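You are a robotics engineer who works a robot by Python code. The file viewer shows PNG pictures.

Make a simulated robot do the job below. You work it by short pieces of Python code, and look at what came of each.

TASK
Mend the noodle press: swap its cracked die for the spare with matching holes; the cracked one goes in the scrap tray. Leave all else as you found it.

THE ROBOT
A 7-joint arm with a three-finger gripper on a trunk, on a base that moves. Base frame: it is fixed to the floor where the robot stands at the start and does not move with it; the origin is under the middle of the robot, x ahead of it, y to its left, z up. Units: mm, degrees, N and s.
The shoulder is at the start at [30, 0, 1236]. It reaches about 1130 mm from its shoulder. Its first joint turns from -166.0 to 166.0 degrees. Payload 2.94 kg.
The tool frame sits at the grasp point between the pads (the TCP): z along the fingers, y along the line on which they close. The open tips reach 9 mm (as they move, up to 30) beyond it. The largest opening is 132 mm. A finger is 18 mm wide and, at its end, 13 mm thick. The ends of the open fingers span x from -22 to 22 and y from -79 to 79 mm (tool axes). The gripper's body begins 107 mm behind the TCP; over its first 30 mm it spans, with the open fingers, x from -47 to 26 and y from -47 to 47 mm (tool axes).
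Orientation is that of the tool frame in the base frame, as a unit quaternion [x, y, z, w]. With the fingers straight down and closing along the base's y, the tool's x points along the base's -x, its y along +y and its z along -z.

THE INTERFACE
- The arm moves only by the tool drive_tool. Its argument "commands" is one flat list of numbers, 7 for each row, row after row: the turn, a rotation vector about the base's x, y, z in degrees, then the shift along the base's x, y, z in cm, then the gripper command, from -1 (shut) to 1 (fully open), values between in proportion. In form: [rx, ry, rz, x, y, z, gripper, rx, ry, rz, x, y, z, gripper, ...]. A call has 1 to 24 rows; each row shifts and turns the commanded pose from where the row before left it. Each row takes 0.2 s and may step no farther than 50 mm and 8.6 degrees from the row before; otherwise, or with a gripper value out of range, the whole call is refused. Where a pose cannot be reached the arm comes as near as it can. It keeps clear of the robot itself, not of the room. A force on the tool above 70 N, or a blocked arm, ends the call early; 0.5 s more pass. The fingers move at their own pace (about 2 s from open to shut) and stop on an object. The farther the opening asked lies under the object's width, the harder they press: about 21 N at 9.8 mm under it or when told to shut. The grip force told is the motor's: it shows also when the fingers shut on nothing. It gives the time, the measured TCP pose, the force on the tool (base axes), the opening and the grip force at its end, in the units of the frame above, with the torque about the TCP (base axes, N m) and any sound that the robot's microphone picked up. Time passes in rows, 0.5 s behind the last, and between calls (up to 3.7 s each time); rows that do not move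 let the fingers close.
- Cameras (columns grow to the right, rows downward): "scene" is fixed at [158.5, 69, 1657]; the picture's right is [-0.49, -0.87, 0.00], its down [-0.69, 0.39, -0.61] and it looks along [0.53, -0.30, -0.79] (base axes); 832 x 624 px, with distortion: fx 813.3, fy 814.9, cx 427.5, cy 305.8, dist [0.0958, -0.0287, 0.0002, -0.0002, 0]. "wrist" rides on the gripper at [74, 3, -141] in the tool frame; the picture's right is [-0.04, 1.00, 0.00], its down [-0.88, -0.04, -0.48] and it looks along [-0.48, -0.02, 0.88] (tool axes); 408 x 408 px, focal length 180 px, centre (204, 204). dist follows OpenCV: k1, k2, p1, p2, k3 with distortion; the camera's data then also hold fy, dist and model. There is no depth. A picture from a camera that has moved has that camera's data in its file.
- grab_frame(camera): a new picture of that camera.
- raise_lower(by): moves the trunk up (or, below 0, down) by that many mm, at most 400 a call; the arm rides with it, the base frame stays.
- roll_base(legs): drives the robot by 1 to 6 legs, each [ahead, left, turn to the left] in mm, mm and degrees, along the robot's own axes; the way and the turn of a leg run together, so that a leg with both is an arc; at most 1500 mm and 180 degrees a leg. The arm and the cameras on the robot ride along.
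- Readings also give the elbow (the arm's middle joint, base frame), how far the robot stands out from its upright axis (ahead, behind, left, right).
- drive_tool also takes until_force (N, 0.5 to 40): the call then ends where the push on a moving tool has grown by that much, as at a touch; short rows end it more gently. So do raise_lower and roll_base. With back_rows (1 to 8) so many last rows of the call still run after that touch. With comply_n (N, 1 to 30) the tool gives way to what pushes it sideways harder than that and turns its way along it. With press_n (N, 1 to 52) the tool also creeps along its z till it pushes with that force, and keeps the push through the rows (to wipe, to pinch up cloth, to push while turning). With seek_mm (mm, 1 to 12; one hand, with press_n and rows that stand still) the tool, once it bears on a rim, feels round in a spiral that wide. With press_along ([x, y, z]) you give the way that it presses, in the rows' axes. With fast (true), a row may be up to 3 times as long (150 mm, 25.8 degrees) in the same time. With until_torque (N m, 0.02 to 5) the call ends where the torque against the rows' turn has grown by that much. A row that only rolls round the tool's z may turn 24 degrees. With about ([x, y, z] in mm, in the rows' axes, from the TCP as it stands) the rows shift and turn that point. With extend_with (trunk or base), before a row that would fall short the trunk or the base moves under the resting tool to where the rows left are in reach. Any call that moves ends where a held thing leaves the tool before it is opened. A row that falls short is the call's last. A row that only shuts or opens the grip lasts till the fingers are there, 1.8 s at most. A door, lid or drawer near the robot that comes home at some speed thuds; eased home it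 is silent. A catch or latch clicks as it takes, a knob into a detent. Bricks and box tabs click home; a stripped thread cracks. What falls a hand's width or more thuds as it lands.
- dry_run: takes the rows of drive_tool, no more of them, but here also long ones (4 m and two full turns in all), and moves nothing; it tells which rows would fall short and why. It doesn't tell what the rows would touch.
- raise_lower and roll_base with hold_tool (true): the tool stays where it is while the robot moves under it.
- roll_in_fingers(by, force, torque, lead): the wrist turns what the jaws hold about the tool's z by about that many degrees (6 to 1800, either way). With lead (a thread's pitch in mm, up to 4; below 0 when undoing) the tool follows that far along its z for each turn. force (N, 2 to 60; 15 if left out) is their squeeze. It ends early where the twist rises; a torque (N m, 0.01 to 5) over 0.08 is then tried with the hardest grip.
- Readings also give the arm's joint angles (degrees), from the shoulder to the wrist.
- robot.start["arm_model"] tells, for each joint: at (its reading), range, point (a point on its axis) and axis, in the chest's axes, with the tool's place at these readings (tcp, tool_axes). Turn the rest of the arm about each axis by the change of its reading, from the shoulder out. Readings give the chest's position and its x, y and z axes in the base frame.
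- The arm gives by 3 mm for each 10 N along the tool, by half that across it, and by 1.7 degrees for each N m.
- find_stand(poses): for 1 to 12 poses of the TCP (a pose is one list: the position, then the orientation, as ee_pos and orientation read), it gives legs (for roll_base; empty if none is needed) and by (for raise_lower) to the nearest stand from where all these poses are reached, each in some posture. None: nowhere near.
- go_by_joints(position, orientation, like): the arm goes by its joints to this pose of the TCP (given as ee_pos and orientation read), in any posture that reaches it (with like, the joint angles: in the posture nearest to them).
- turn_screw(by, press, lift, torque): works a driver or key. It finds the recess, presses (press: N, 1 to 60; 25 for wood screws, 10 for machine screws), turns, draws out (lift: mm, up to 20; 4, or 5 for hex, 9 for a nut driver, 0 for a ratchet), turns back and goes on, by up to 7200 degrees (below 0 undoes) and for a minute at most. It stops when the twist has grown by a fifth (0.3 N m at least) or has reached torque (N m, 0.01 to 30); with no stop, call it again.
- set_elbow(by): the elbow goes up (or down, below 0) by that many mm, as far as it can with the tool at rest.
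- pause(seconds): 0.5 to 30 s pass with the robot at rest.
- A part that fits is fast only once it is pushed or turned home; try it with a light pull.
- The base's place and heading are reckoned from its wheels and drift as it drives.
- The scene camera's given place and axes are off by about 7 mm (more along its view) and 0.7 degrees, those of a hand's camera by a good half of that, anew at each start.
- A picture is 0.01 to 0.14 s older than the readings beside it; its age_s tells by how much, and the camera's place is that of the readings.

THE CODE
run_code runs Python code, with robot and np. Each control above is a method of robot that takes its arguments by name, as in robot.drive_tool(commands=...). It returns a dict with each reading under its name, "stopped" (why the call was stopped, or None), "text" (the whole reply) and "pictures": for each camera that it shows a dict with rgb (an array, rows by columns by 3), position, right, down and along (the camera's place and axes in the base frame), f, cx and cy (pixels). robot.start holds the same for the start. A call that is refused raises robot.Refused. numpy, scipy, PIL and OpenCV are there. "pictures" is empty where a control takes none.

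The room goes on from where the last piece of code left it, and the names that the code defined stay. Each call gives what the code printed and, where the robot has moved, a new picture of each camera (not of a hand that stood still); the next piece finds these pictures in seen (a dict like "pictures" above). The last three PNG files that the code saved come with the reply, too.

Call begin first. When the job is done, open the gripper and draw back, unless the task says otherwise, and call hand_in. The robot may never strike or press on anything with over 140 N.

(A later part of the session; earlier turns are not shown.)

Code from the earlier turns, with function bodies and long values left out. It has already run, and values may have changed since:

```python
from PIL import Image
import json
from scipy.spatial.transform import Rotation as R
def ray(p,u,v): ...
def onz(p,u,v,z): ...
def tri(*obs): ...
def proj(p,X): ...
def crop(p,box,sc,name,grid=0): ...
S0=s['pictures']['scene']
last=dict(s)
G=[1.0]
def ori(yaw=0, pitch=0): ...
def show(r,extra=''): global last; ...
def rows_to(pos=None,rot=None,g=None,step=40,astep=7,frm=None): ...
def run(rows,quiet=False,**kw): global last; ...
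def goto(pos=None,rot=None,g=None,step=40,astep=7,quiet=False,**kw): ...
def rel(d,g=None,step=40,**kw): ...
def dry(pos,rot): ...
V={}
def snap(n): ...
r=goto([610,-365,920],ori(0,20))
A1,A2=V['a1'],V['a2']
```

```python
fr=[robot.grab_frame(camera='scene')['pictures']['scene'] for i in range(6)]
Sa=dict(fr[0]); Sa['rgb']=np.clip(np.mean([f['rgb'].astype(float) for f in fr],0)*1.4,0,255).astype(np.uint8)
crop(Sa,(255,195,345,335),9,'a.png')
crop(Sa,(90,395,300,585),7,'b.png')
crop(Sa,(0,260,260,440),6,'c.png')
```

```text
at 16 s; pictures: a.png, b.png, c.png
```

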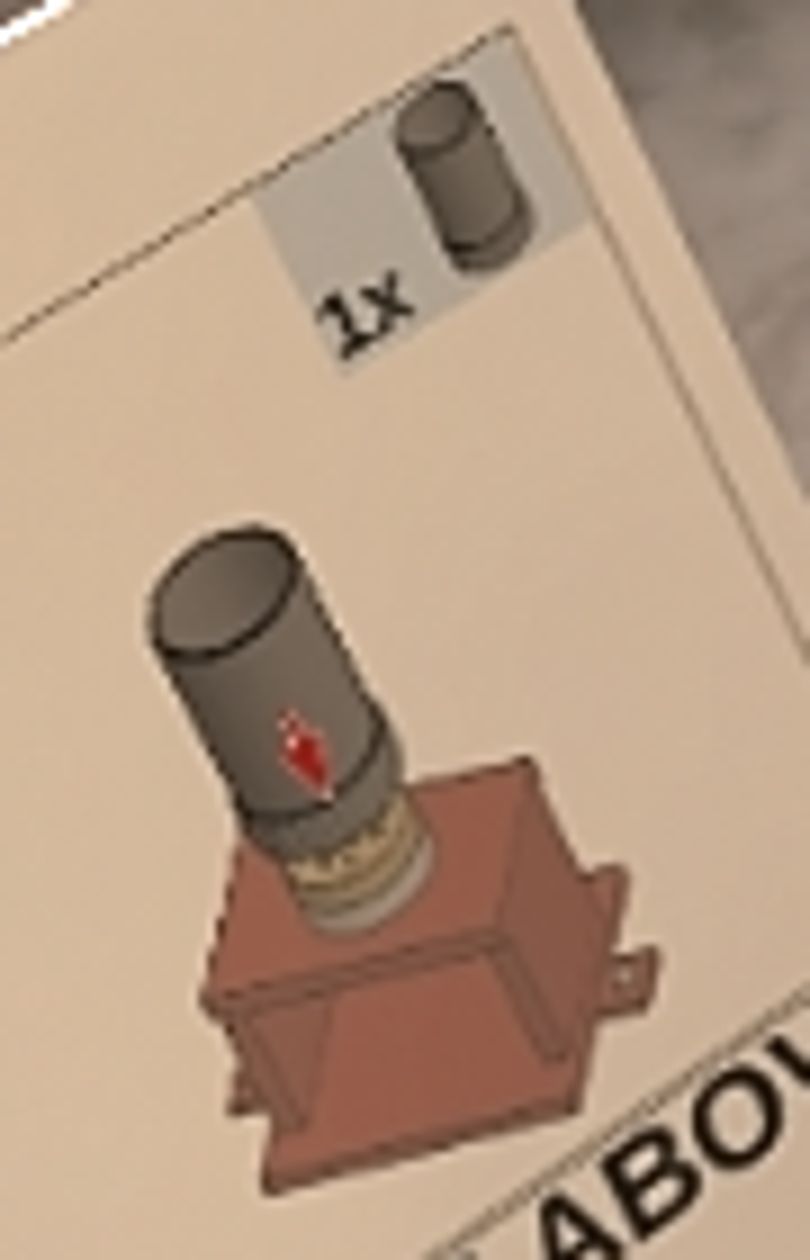

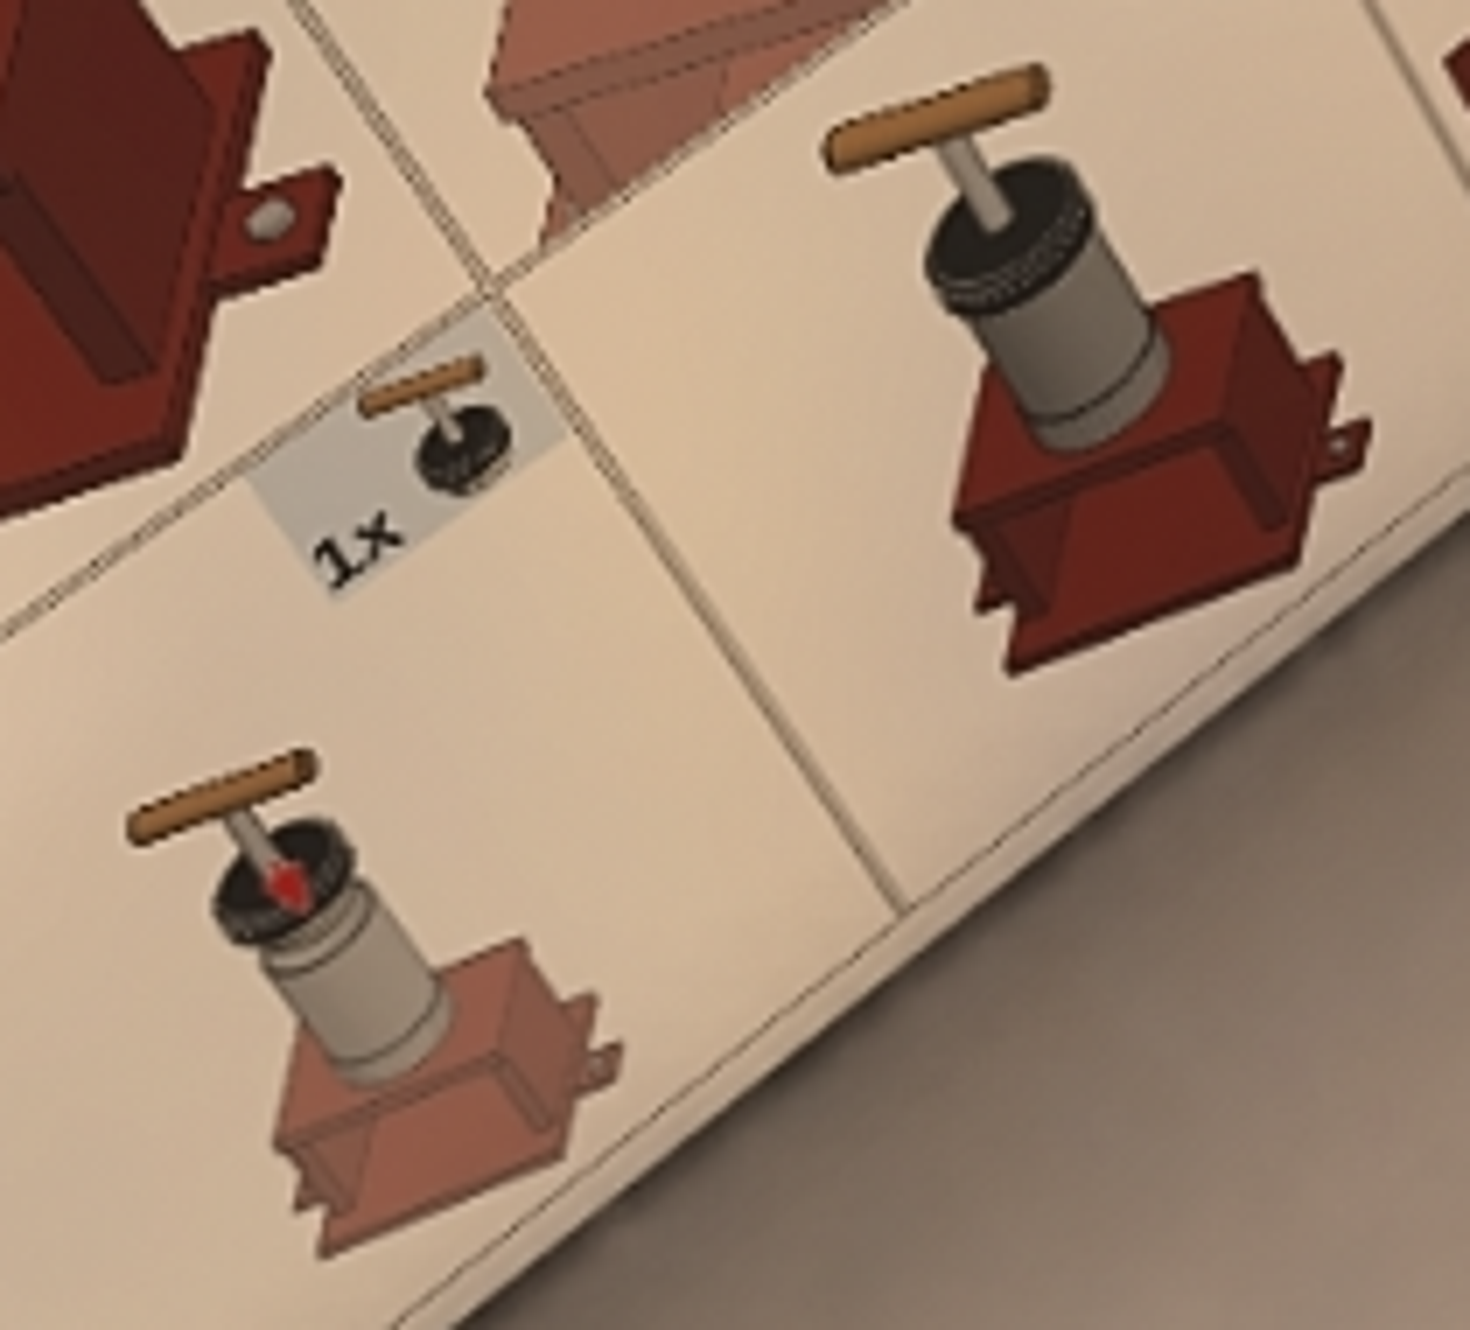

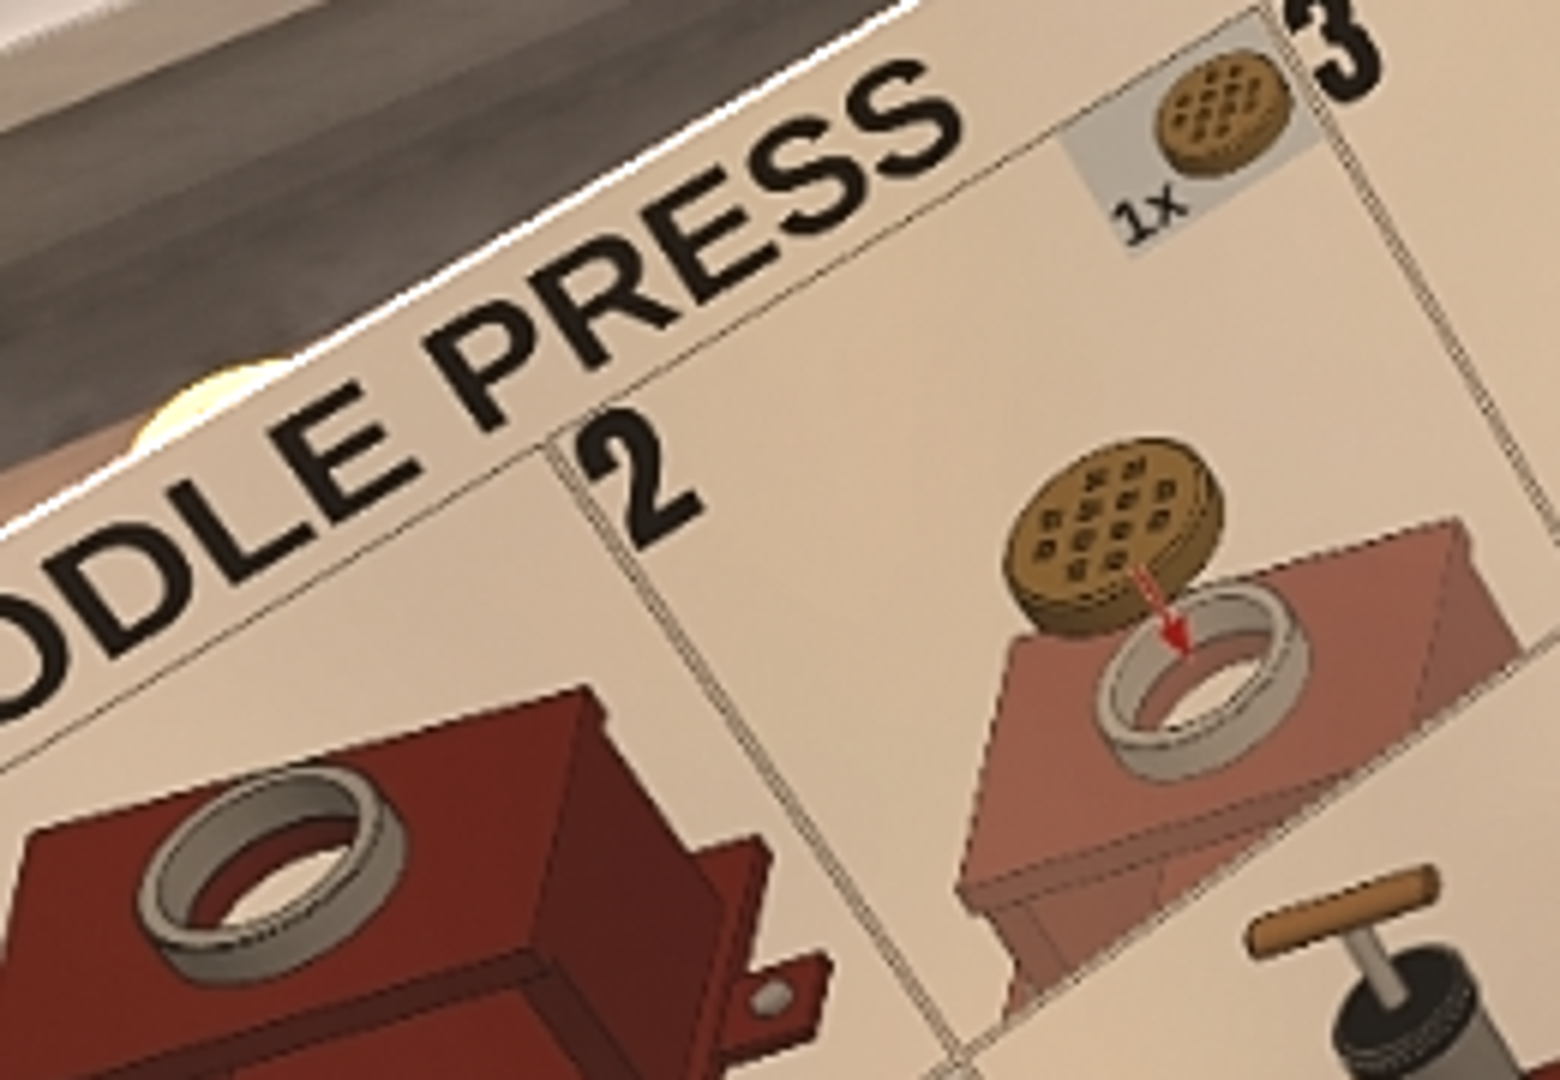

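```python
goto([590,-365,1110],ori(0,0),quiet=True)
goto([740,-371,1110],ori(0,0)); snap('b0')
goto([740,-371,1110],ori(90,0)); snap('b1')
goto([740,-371,1110],ori(0,0),quiet=True)
goto([740,-371,1110],ori(-90,0)); snap('b2')
goto([740,-371,1110],ori(-180,0)); snap('b3')
def mosaic(names,box,sc,name,grid=10):
    ims=[]
    for n in names:
        crop(V[n],box,sc,'/tmp/t.png',grid); ims.append(Image.open('/tmp/t.png').copy())
    w,h=ims[0].size; M=Image.new('RGB',(w*len(ims),h))
    for i,m in enumerate(ims): M.paste(m,(i*w,0))
    M.save(name)
mosaic(['b0','b1'],(140,90,270,230),6,'a.png')
mosaic(['b2','b3'],(140,90,270,230),6,'b.png')
```

```text
pos [739.2, -372.3, 1109.4] z [-0.01  -0.002 -1.   ] yaw -0.5 F [0.6, 0.0, -0.5] T [0.02, 0.01, 0.03] open 132.0 gf 0.1 stop None 
   | joints allow a turn about the tool's z of: [200.0, -140.0]
pos [740.4, -370.0, 1111.6] z [ 0.003  0.    -1.   ] yaw 90.2 F [0.6, -0.3, 0.8] T [-0.04, -0.01, 0.01] open 132.0 gf 0.0 stop None 
   | joints allow a turn about the tool's z of: [290.0, -50.0]
pos [741.5, -372.0, 1111.8] z [ 0.  0. -1.] yaw -90.2 F [-0.2, 0.8, 0.0] T [-0.02, -0.01, 0.01] open 132.0 gf 0.0 stop None 
   | joints allow a turn about the tool's z of: [110.0, -230.0]
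pos [738.3, -370.0, 1111.2] z [-0.006 -0.    -1.   ] yaw -180.0 F [0.2, 0.0, 0.0] T [0.01, 0.04, -0.02] open 132.0 gf 0.1 stop None 
   | joints allow a turn about the tool's z of: [20.0, -320.0]
at 33 s; pictures: scene, wrist, a.png, t.png, b.png
```

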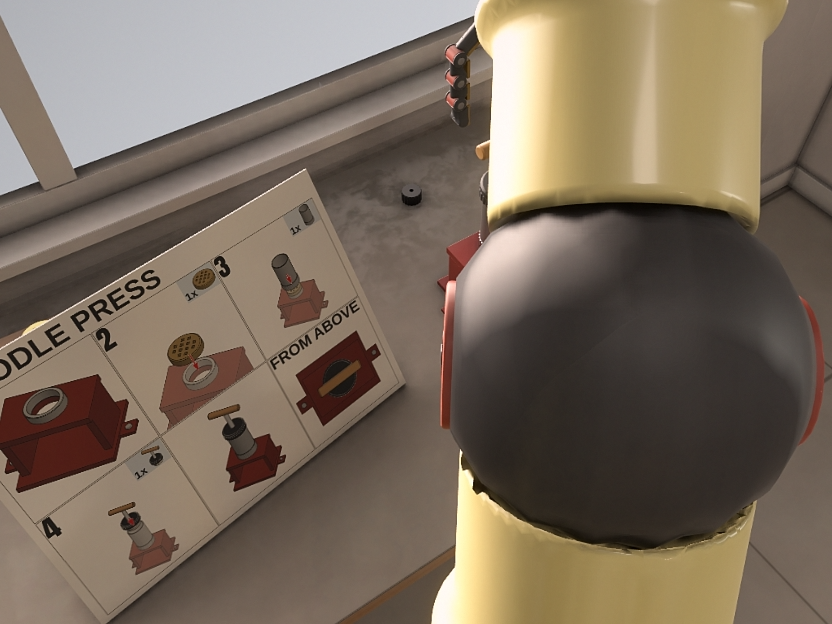

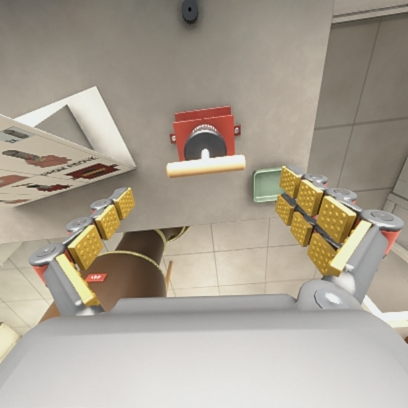

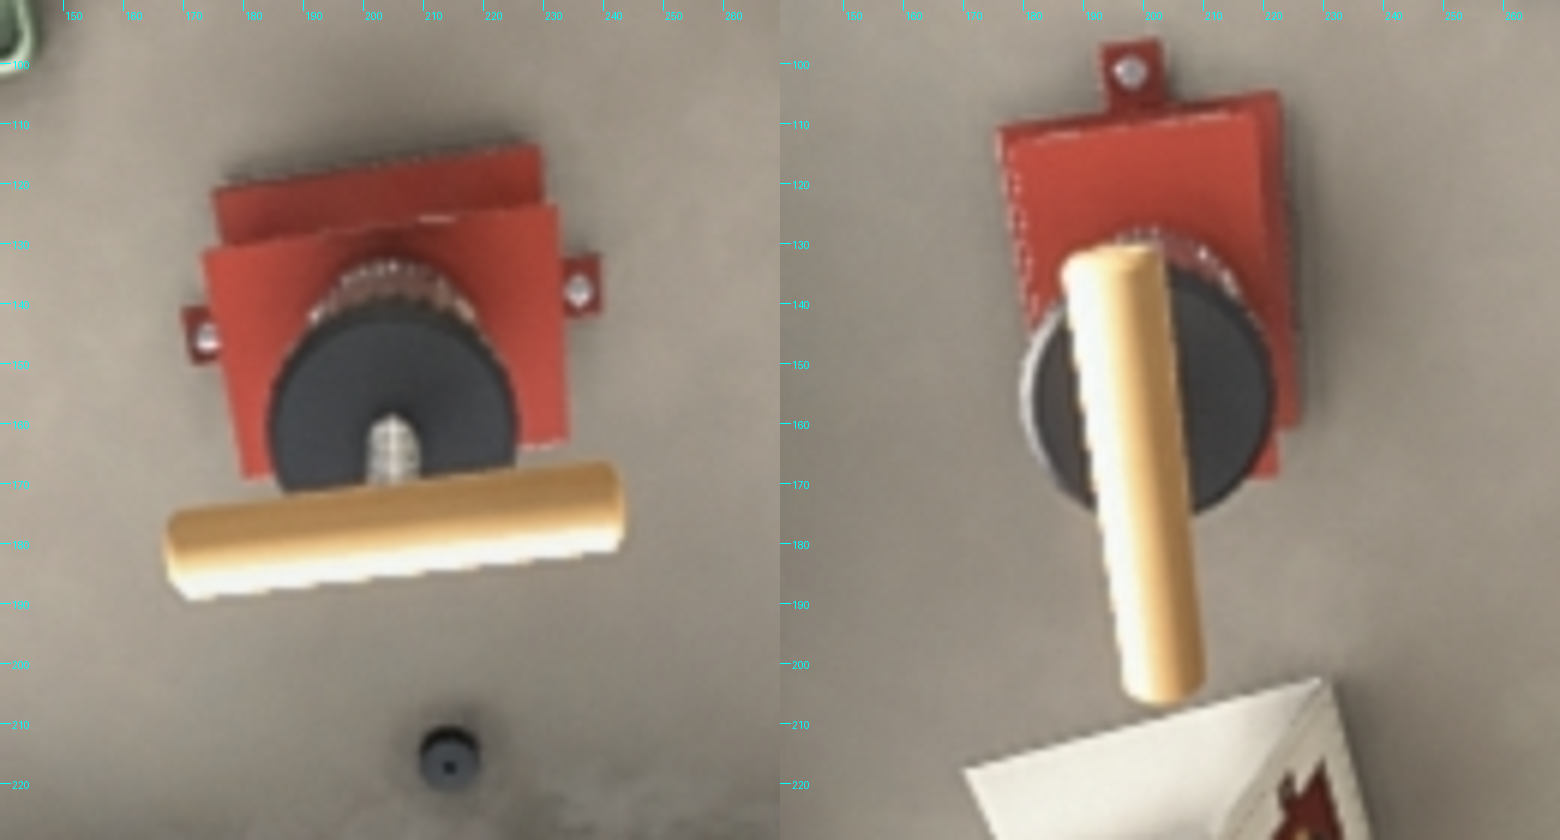

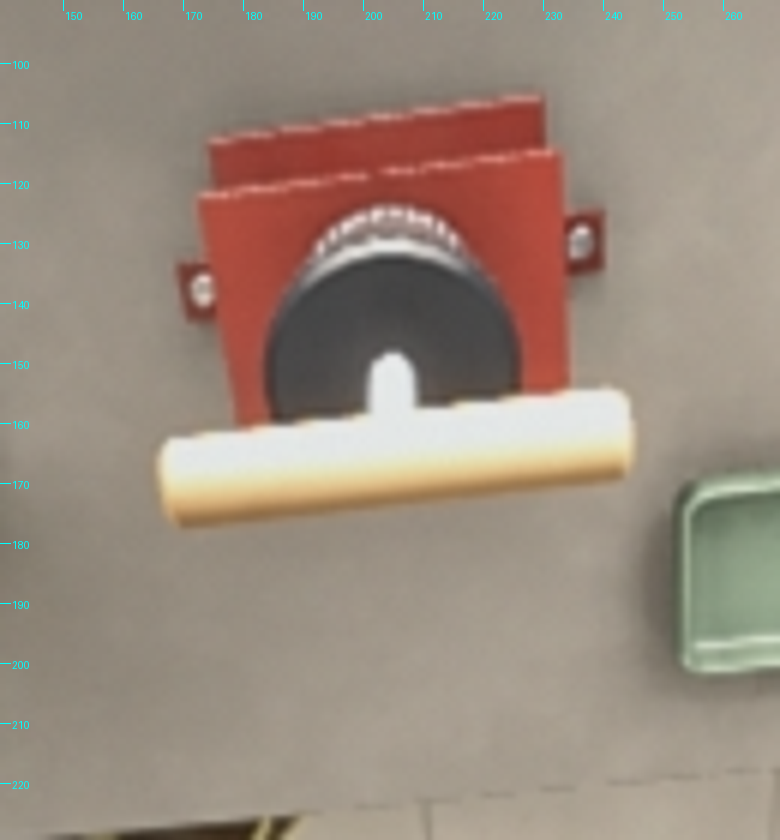

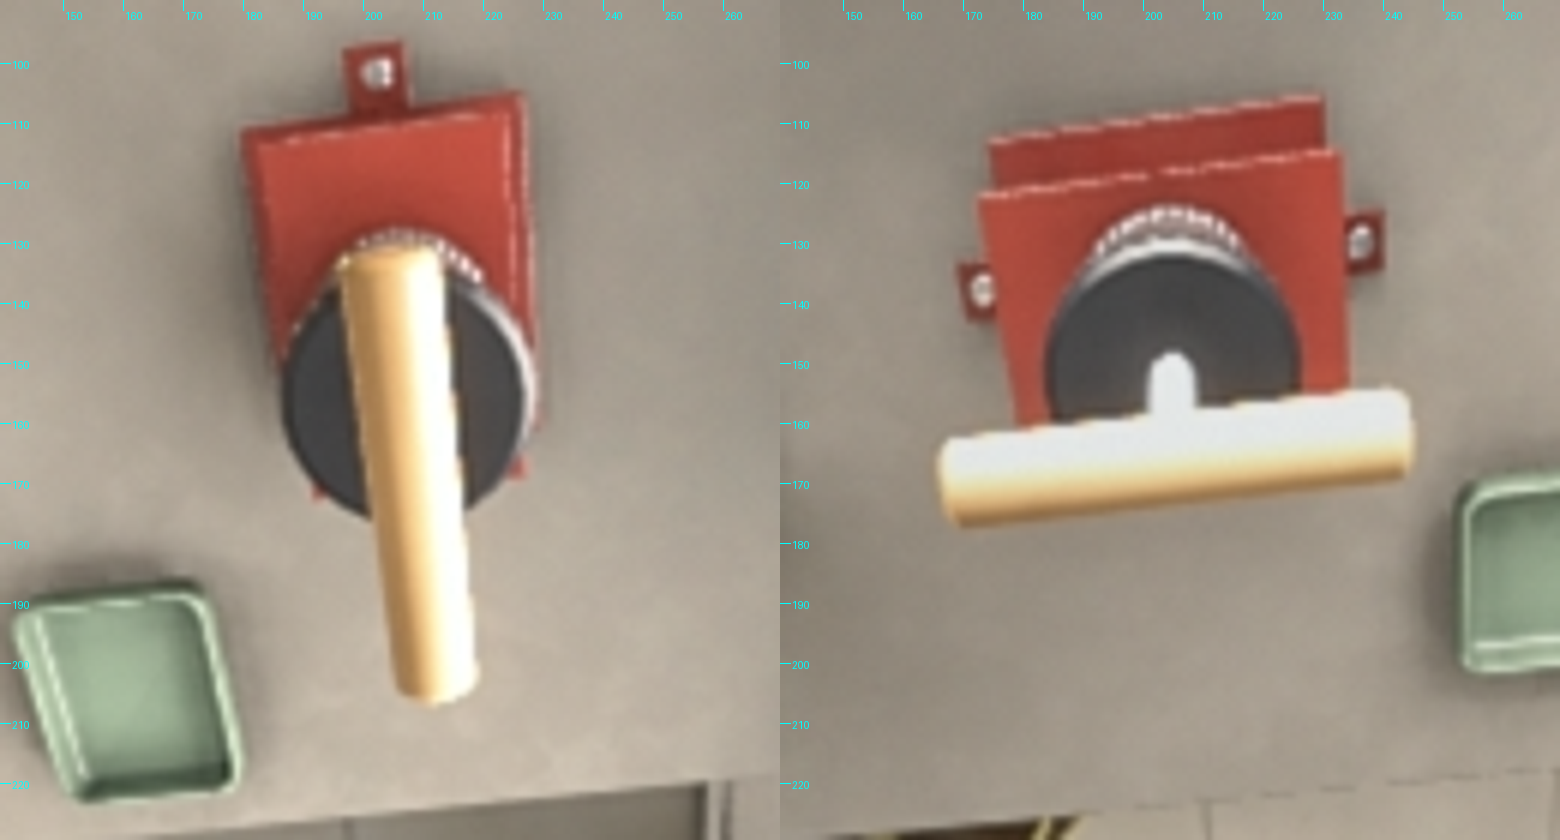

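```python
from scipy.optimize import least_squares
OB={'b0':dict(sL=(236,138),sR=(174,146),bFL=(229.7,113.5),bFR=(175,120.7),tFL=(232.5,123.5),tFR=(173.3,131.2),tBL=(234.3,162.8),tBR=(180,169.3)),
'b1':dict(sR=(198,101.3),bFR=(222.8,104.5),tFR=(218.8,108),bBR=(175.7,110.7),tFL=(222.5,169),bFL=(226.3,160.7)),
'b2':dict(sL=(202.3,101.7),bFL=(179.7,110.8),bBL=(227,104.7),tFL=(182.7,113.2),tBL=(224.5,108),tBR=(227.2,169),tFR=(191.8,173)),
'b3':dict(sL=(173.3,137.8),sR=(236.3,129.7),bBL=(174.2,112.7),bBR=(230.3,105.2),tBL=(172.3,121.7),tBR=(233.2,114.3)),
'a1':dict(bFL=(226.5,155),bFR=(177.5,161),sL=(232.5,175.2),sR=(176,181.5),tFL=(229.5,171),tFR=(176.5,177),tBL=(230.5,202.3),tBR=(182,206.5)),
'a2':dict(bFL=(235.5,168.5),bFR=(161,176),sL=(242,191),sR=(162.3,198.3),tFL=(239.5,211),tFR=(160,217.5),tBL=(238.3,239),tBR=(172,243.5))}
def corr(p,c):
    M=np.array([p['right'],p['down'],p['along']]).T
    M2=M@R.from_rotvec(c[3:6],degrees=True).as_matrix()
    q=dict(p); q['position']=np.array(p['position'])+M@c[:3]; q['right'],q['down'],q['along']=M2.T
    return q
names=sorted({k for o in OB.values() for k in o})
X0=np.array([tri(*[(V[v],*o[n]) for v,o in OB.items() if n in o])[0] for n in names])
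def res(x):
    c=x[:6];X=x[6:].reshape(-1,3);e=[]
    for v,o in OB.items():
        p=corr(V[v],c)
        for n,uv in o.items(): e+=list((proj(p,X[names.index(n)])[0]-uv)/0.5)
    return np.array(e+list(c[:3]/3)+list(c[3:]/0.4))
sol=least_squares(res,np.r_[np.zeros(6),X0.ravel()])
CAL=sol.x[:6];print(CAL.round(2),np.sqrt(np.mean(sol.fun**2))*0.5)
PT=dict(zip(names,sol.x[6:].reshape(-1,3)))
for n in names: print(n,PT[n].round(1))
print(np.mean([PT[n] for n in ('tFL','tFR','tBL','tBR')],0),np.mean([PT[n] for n in ('bFL','bFR','bBL','bBR')],0),(PT['sL']+PT['sR'])/2)
C=lambda n:corr(V[n],CAL)
print('handle',tri((C('b0'),205,177.5),(C('b3'),205.3,165.5),(C('a1'),205,241)))
print('cap',tri((C('b0'),204.8,161.5),(C('b3'),204.6,151.5),(C('a1'),204.5,215.5)))
for v,pts in dict(b1=[(194.5,133),(203,204)],b2=[(204.5,133),(212,204)]).items():
    e=[onz(C(v),*p,1036) for p in pts]; print(v,np.round(e,1),np.degrees(np.arctan((e[0][0]-e[1][0])/-(e[0][1]-e[1][1]))))
```

```text
[-0.45  4.48  0.15 -0.27 -0.13  0.47] 0.2643667538719131
bBL [ 796.2 -305.8  791.1]
bBR [ 804.  -433.7  786.3]
bFL [ 687.2 -312.6  787.8]
bFR [ 695.2 -440.2  787.4]
sL [ 741.6 -296.5  787.7]
sR [ 751.5 -450.2  787. ]
tBL [ 782.6 -311.   865.7]
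tBR [ 789.2 -430.6  865.1]
tFL [ 702.8 -315.9  865.9]
tFR [ 710.  -434.8  865.4]
[ 746.11643811 -373.06247254  865.5274466 ] [ 745.63216052 -373.0740137   788.14248929] [ 746.56437622 -373.31133225  787.36730762]
handle (array([ 746.5, -372.9, 1045.5]), [1.1, 0.7, 0.5])
cap (array([ 746.5, -373. ,  975. ]), [1.4, 1.2, 0.6])
b1 [[ 749.6 -414.3 1036. ]
 [ 744.7 -322.1 1036. ]] 3.0687883978192034
b2 [[ 742.8 -331.5 1036. ]
 [ 748.3 -423.8 1036. ]] 3.4455288628673237
at 33 s; pictures: none, as the robot has not moved
```

```python
AX=np.array([746.3,-373.1])
def grip(op,n=1,**kw):
    g=float(np.clip(op/66-1,-1,1))
    return run([[0,0,0,0,0,0,g]]*n,**kw)
goto([*AX,1120],ori(-86.8,0))
grip(60); snap('g60')
grip(20); snap('g20')
grip(45); snap('g45')
mosaic(['g60','g20'],(100,120,310,330),4,'a.png')
```

```text
pos [748.4, -373.5, 1118.8] z [ 0.001  0.007 -1.   ] yaw -86.6 F [0.0, -1.1, -0.1] T [0.0, -0.01, -0.01] open 132.0 gf 0.1 stop None 
   | joints allow a turn about the tool's z of: [110.0, -220.0]
pos [747.5, -372.9, 1119.6] z [ 0.003  0.009 -1.   ] yaw -86.6 F [0.1, -0.3, 0.7] T [-0.02, 0.03, 0.01] open 59.8 gf 0.3 stop None 
   | mean force: [-0.19, 0.01, 0.06]
   | joints allow a turn about the tool's z of: [110.0, -220.0]
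pos [748.0, -372.9, 1119.7] z [ 0.003  0.009 -1.   ] yaw -86.6 F [0.8, -0.3, 0.3] T [0.01, -0.01, 0.01] open 19.9 gf 0.0 stop None 
   | mean force: [0.03, 0.29, -0.06]
   | joints allow a turn about the tool's z of: [110.0, -220.0]
pos [747.6, -373.1, 1119.8] z [-0.003  0.003 -1.   ] yaw -86.7 F [0.0, -0.4, 0.1] T [0.0, 0.0, 0.03] open 44.9 gf 0.1 stop None 
   | mean force: [-0.07, -0.02, -0.08]
   | joints allow a turn about the tool's z of: [110.0, -220.0]
at 40 s; pictures: scene, wrist, t.png, a.png
```

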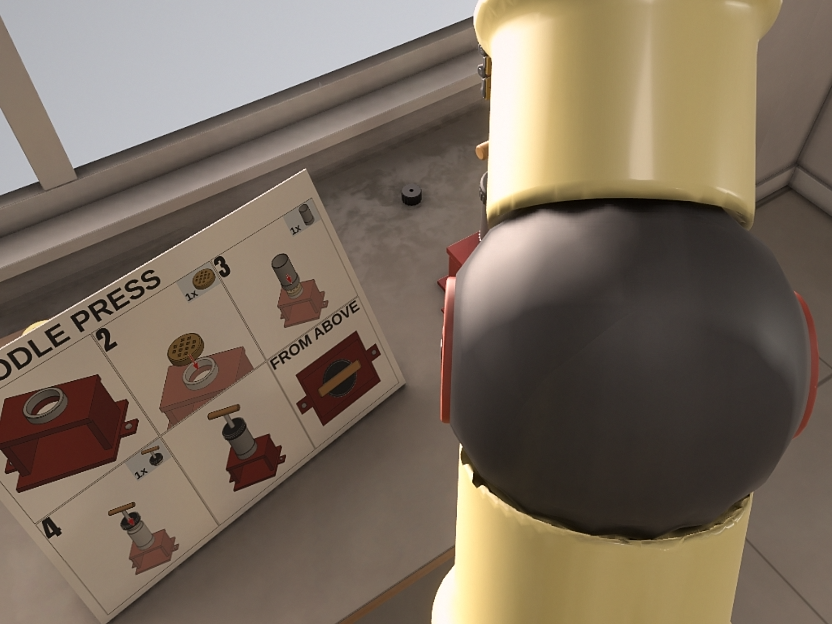

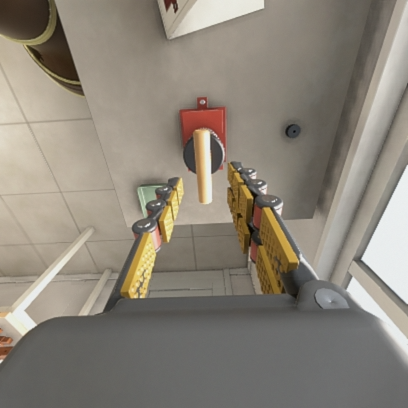

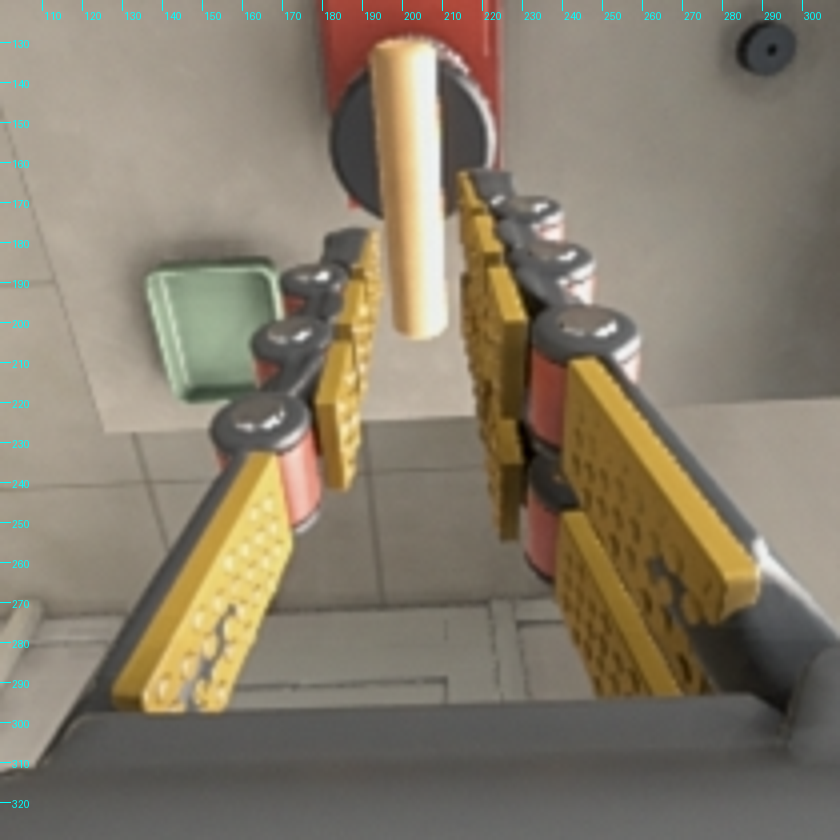

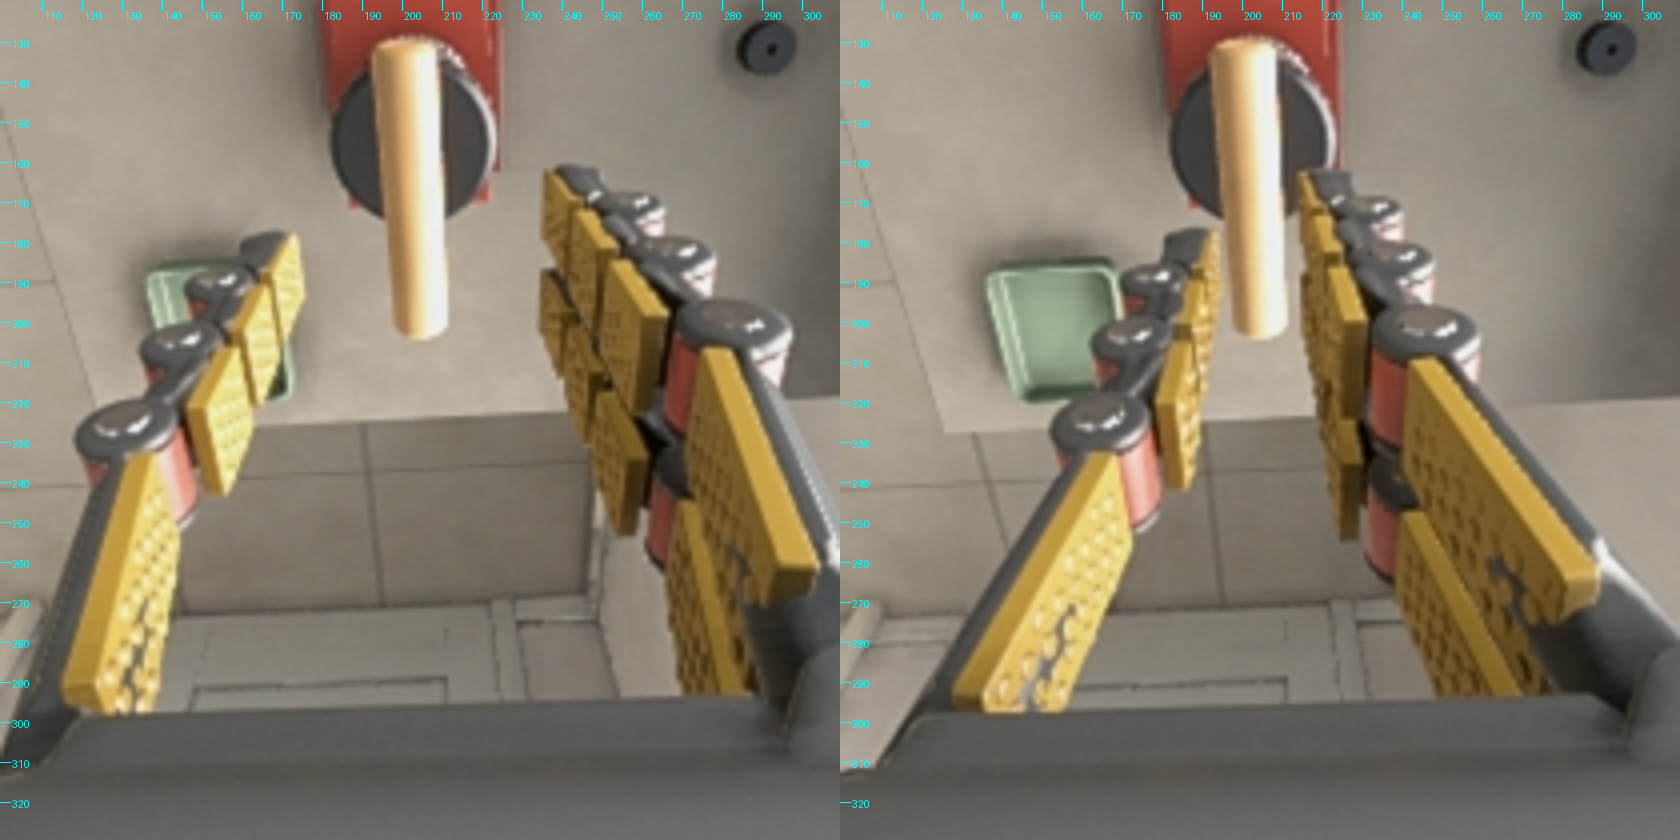

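```python
def toolcam(p):
    p=corr(p,CAL); Rt=R.from_quat(p['q']).inv(); q=dict(p)
    q['position']=Rt.apply(p['position']-p['tcp'])
    for k in ('right','down','along'): q[k]=Rt.apply(p[k])
    return q
TC=toolcam(V['g60']); print({k:np.round(TC[k],3) for k in ('position','right','down','along')})
def onplane(p,u,v,ax,val):
    o,d=ray(p,u,v); return (o+d*(val-o[ax])/d[ax]).round(1)
for uv in [(173,177.3),(167.5,189.5),(166.5,191),(160.5,204),(159,207),(151,221)]: print(uv,onplane(TC,*uv,0,9))
for uv in [(235,162),(241,171),(242,173),(249,182),(250,185),(261,197)]: print(uv,onplane(TC,*uv,0,22))
```

```text
{'position': array([  69.496,    1.8  , -141.686]), 'right': array([-0.052,  0.999, -0.002]), 'down': array([-0.876, -0.047, -0.481]), 'along': array([-0.48 , -0.023,  0.877])}
(173, 177.3) [  9.  -31.5  26.4]
(167.5, 189.5) [  9.  -31.8  -2.8]
(166.5, 191) [  9.  -32.1  -5.8]
(160.5, 204) [  9.  -32.4 -28.1]
(159, 207) [  9.  -32.5 -32.5]
(151, 221) [  9.  -33.7 -49.7]
(235, 162) [22.  28.3 23. ]
(241, 171) [22.  29.1 -3.1]
(242, 173) [22.  29.  -7.9]
(249, 182) [ 22.   30.3 -26.7]
(250, 185) [ 22.   29.8 -31.9]
(261, 197) [ 22.   32.  -49.8]
at 40 s; pictures: none, as the robot has not moved
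```

```python
goto([*AX,1085],ori(-86.8,0),step=20,quiet=True)
goto([*AX,1053],ori(-86.8,0),step=10,until_force=5)
snap('h0')
grip(0)
r=robot.pause(seconds=1); show(r)
```

```text
pos [747.6, -370.8, 1053.7] z [ 0.001 -0.001 -1.   ] yaw -86.6 F [0.1, -0.1, -0.1] T [0.0, 0.0, -0.03] open 44.9 gf 0.0 stop None 
   | joints allow a turn about the tool's z of: [110.0, -220.0]
pos [746.9, -371.1, 1052.8] z [-0.002  0.004 -1.   ] yaw -86.7 F [-3.0, 1.6, -0.7] T [-0.01, 0.01, 0.0] open 17.0 gf 21.1 stop None 
   | mean force: [-1.08, 0.59, 0.15]
   | joints allow a turn about the tool's z of: [110.0, -220.0]
pos [746.9, -371.1, 1052.8] z [-0.002  0.004 -1.   ] yaw -86.7 F [-4.3, 0.8, 0.2] T [0.0, -0.01, 0.04] open 17.0 gf 20.6 stop None 
   | mean force: [-3.83, 0.97, 0.08]
at 45 s; pictures: scene, wrist
```

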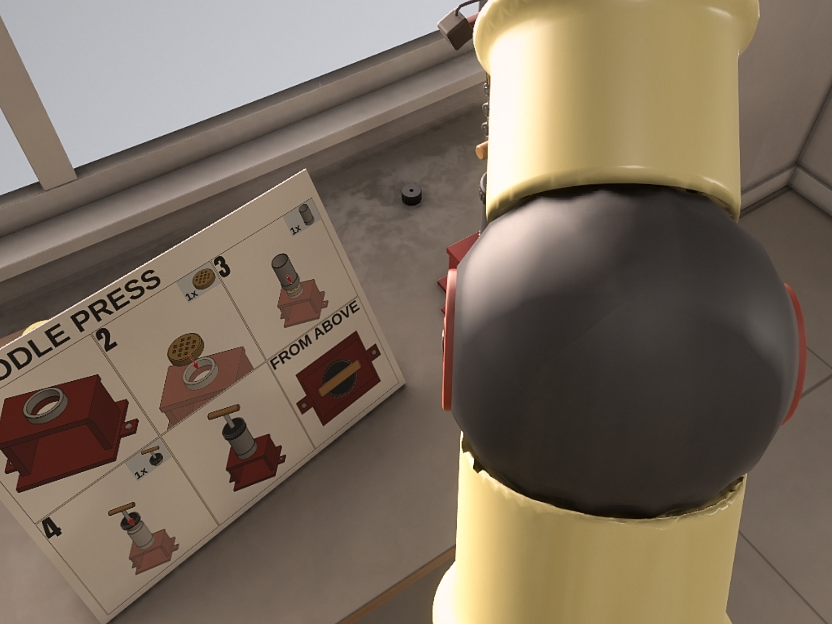

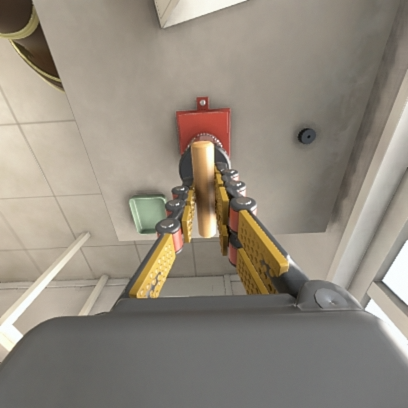

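```python
grip(30,quiet=True)
rel([-0.8,-2,0])
grip(0,quiet=True)
show(robot.pause(seconds=0.6))
rel([0,0,8],step=2,until_force=10)
show(robot.pause(seconds=0.6))
```

```text
pos [746.0, -372.4, 1052.5] z [-0.     0.006 -1.   ] yaw -86.7 F [1.0, 0.0, 0.0] T [0.01, 0.0, -0.01] open 29.5 gf 0.0 stop None 
   | joints allow a turn about the tool's z of: [110.0, -220.0]
pos [746.0, -373.3, 1052.4] z [-0.001  0.001 -1.   ] yaw -86.8 F [-2.7, -1.7, 0.3] T [-0.02, 0.02, 0.1] open 17.0 gf 21.1 stop None 
   | mean force: [-2.03, -0.78, 0.05]
pos [745.9, -373.3, 1052.4] z [-0.002  0.004 -1.   ] yaw -86.6 F [0.4, -1.2, -0.6] T [0.05, 0.02, 0.12] open 17.0 gf 20.5 stop stopped in row 4: the force on the tool changed by as much as was asked; the commanded pose now lies on the row's line, as far along as the tool got 
   | joints allow a turn about the tool's z of: [110.0, -220.0]
   | stopped in row 4: the force on the tool changed by as much as was asked; the commanded pose now lies on the row's line, as far along as the tool got
pos [746.0, -373.3, 1052.4] z [-0.002  0.004 -1.   ] yaw -86.6 F [-1.5, -0.3, 1.1] T [0.0, 0.06, 0.12] open 17.0 gf 20.3 stop None 
   | mean force: [-0.41, -0.82, 0.16]
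at 51 s; pictures: scene, wrist
```

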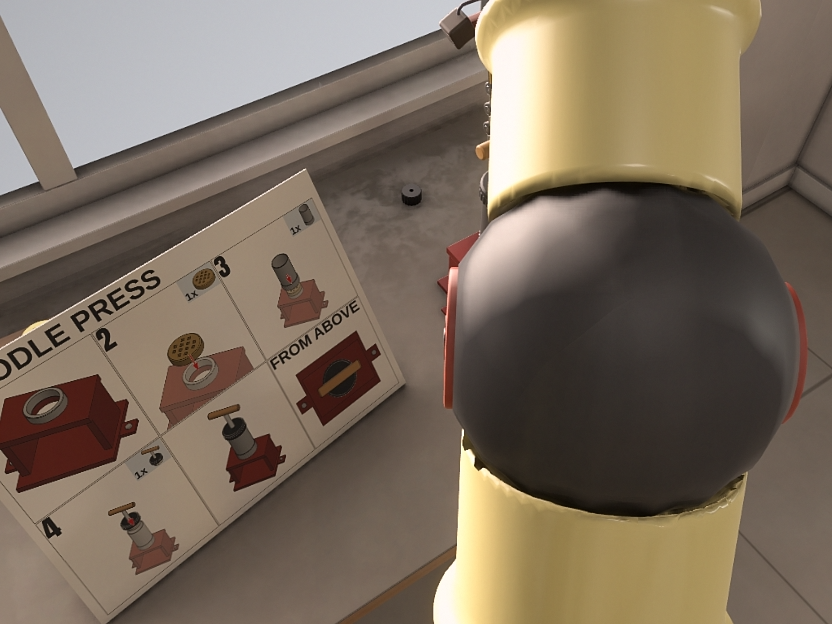

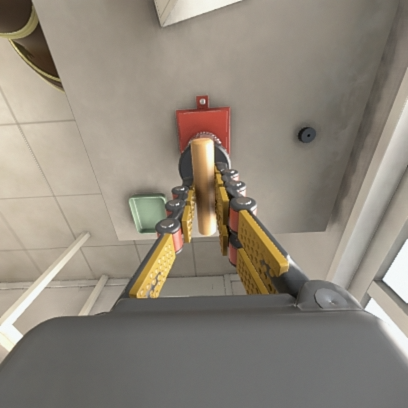

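```python
def turn(deg,astep=3,dz=0,**kw):
    n=int(np.ceil(abs(deg)/astep))
    return run([[0,0,deg/n,0,0,dz/n/10,G[0]]]*n,**kw)
for i in range(4):
    r=turn(4,2,until_torque=0.8)
    if r['stopped']: break
```

```text
pos [746.0, -373.2, 1052.4] z [ 0.001  0.004 -1.   ] yaw -83.8 F [-0.7, -1.3, 0.3] T [0.05, 0.13, -0.36] open 16.9 gf 20.9 stop None 
   | joints allow a turn about the tool's z of: [120.0, -220.0]
pos [746.1, -373.2, 1052.5] z [ 0.004  0.005 -1.   ] yaw -79.6 F [0.5, -1.2, -0.3] T [-0.05, -0.01, -0.31] open 17.0 gf 20.9 stop None 
   | joints allow a turn about the tool's z of: [120.0, -210.0]
pos [746.2, -373.2, 1052.5] z [ 0.001  0.002 -1.   ] yaw -75.4 F [1.0, -0.6, -0.1] T [-0.07, -0.04, -0.34] open 17.0 gf 21.2 stop None 
   | joints allow a turn about the tool's z of: [130.0, -210.0]
pos [746.4, -373.2, 1052.5] z [ 0.001  0.004 -1.   ] yaw -71.0 F [-2.1, 1.5, 0.6] T [-0.05, -0.01, -0.25] open 17.0 gf 20.2 stop None 
   | joints allow a turn about the tool's z of: [130.0, -210.0]
at 53 s; pictures: scene, wrist
```

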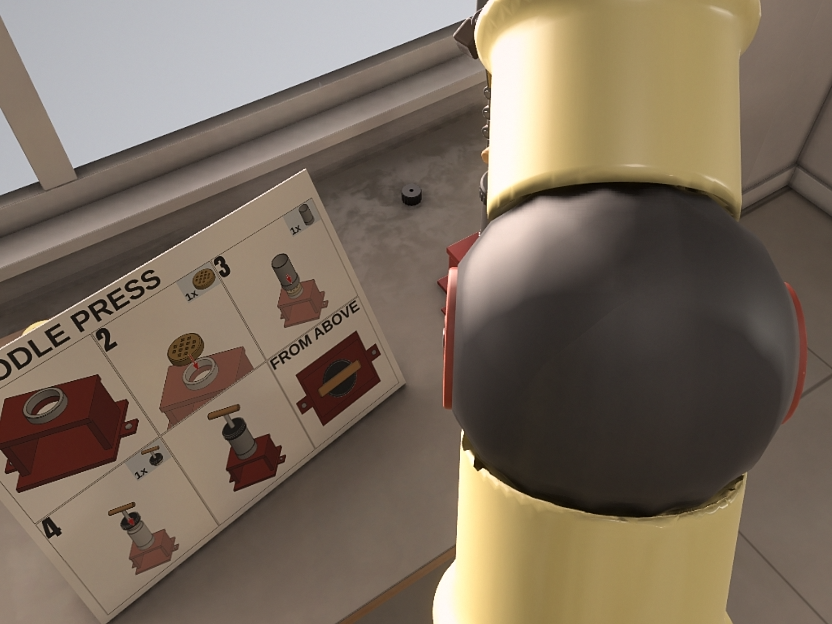

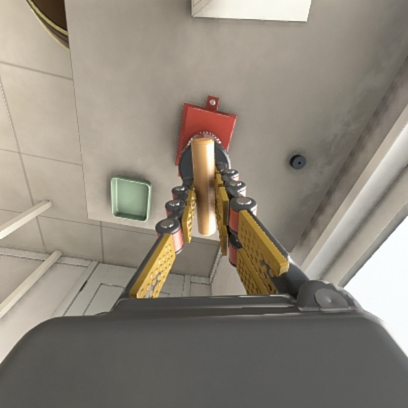

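```python
def show(r,extra=''):
    global last
    last=r
    q=R.from_quat(r['orientation']); m=q.as_matrix()
    print('pos',r['ee_pos'],'z',m[:2,2].round(3),'yaw',round(np.degrees(np.arctan2(-m[0,1],m[1,1])),1),'F',r['contact_force'],'T',r['ft_torque'],'op',r['opening'],'gf',r['grasp_force'],extra)
    for l in r['text'].split('\n'):
        k=l.split(':')[0]
        if k not in ('clock','ee_pos','orientation','contact_force','ft_torque','opening','grasp_force','joint angles','elbow','trunk travel left (down, up)','robot x, y, heading','stands out','chest position','chest axes') and not k.startswith('joints allow'): print('   |',l)
    return r
for i in range(8):
    r=turn(8,4,until_torque=0.6)
    if r['stopped'] or abs(r['contact_force'][2])>8: break
```

```text
pos [746.1, -373.8, 1052.6] z [-0.001  0.003] yaw -62.9 F [1.9, 1.1, 0.3] T [-0.04, -0.05, -0.14] op 17.0 gf 20.5 
pos [746.3, -373.7, 1052.7] z [0.001 0.006] yaw -55.0 F [2.1, 0.6, -0.2] T [-0.02, 0.0, -0.05] op 17.0 gf 20.7 
pos [746.5, -373.5, 1052.7] z [-0.     0.004] yaw -46.8 F [2.6, 2.1, -0.1] T [0.0, 0.0, -0.04] op 16.9 gf 21.2 
pos [746.7, -373.0, 1052.5] z [-0.002  0.007] yaw -38.9 F [3.3, 1.3, -0.5] T [-0.04, -0.01, -0.07] op 16.9 gf 20.9 
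pos [746.8, -372.8, 1052.6] z [-0.001  0.004] yaw -30.9 F [2.8, 2.2, -0.4] T [-0.04, -0.02, -0.05] op 16.9 gf 21.6 
pos [746.9, -372.7, 1052.6] z [0.001 0.004] yaw -23.1 F [2.9, 4.2, 0.9] T [-0.02, -0.01, -0.05] op 16.9 gf 20.9 
pos [746.7, -371.9, 1052.9] z [-0.001  0.004] yaw -14.8 F [4.9, 4.7, 0.0] T [-0.05, -0.05, -0.05] op 16.9 gf 21.2 
pos [746.8, -371.6, 1053.0] z [-0.004  0.002] yaw -7.0 F [4.4, 3.7, 2.2] T [0.01, 0.02, -0.05] op 16.9 gf 20.9
at 59 s; pictures: scene, wrist
```

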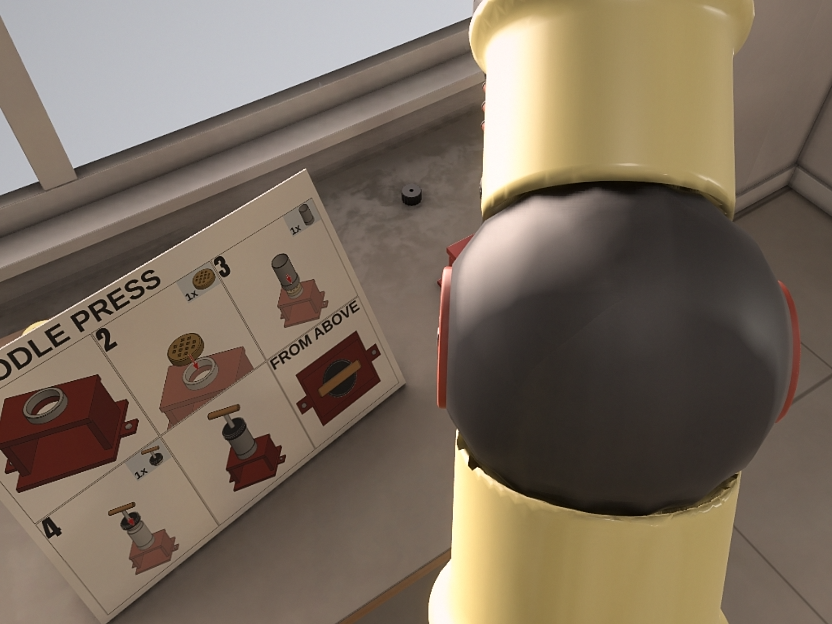

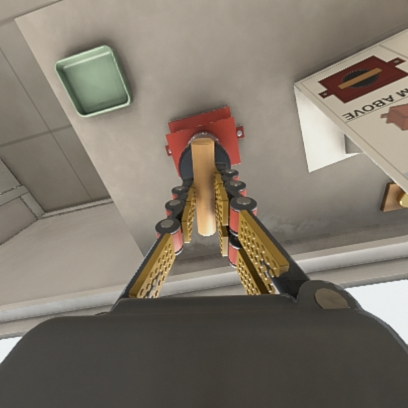

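```python
def meanF(t=0.5):
    global last
    r=robot.pause(seconds=t); last=r
    l=[x for x in r['text'].split('\n') if x.startswith('mean force')][0]
    return np.array(json.loads(l.split(':',1)[1]))
def relax(k=(0.15,0.15,0.3),fz0=0):
    F=meanF(); d=(F-np.array([0,0,fz0]))*np.array(k)
    run([[0,0,0,*(d/10),G[0]]],quiet=True); return F
def yawof(r):
    m=R.from_quat(r['orientation']).as_matrix(); return np.degrees(np.arctan2(-m[0,1],m[1,1]))
def pulltest(mm=5,f=7):
    z0=last['ee_pos'][2]
    r=run([[0,0,0,0,0,0.1,G[0]]]*mm+[[0,0,0,0,0,0,G[0]]],quiet=True,until_force=f)
    print('   pull: dz',round(r['ee_pos'][2]-z0,1),'F',r['contact_force'],'stopped' if r['stopped'] else 'FREE?')
    return r
free=False
for i in range(4):
    print(relax())
    r=pulltest()
    if not r['stopped']: free=True;break
    r=turn(30,5,dz=0.25,until_torque=0.6)
    if r['stopped']: break
```

```text
[3.22 4.62 1.71]
   pull: dz 0.0 F [3.9, 1.7, -0.1] stopped
pos [747.9, -371.7, 1052.2] z [-0.003  0.004] yaw 23.1 F [2.1, 5.4, 1.1] T [-0.04, -0.04, -0.09] op 16.9 gf 20.9 
[1.9  5.68 0.47]
   pull: dz 0.0 F [3.0, 1.2, 0.2] stopped
pos [746.1, -369.5, 1053.7] z [-0.004  0.   ] yaw 53.0 F [-0.2, 2.9, 0.3] T [-0.05, -0.04, -0.05] op 16.9 gf 21.4 
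[0.   3.56 0.64]
   pull: dz 0.0 F [-0.1, -1.5, -2.1] stopped
pos [745.8, -370.4, 1054.1] z [-0.006 -0.002] yaw 83.0 F [-4.4, 0.6, -0.3] T [-0.05, -0.07, -0.03] op 16.9 gf 21.3 
[-3.99  0.19 -0.17]
   pull: dz 0.1 F [0.5, 1.9, -1.5] stopped
pos [745.2, -369.9, 1054.1] z [-0.003 -0.005] yaw 113.2 F [-2.5, -0.7, -0.1] T [-0.02, -0.05, -0.04] op 16.9 gf 21.3
at 75 s; pictures: scene, wrist
```

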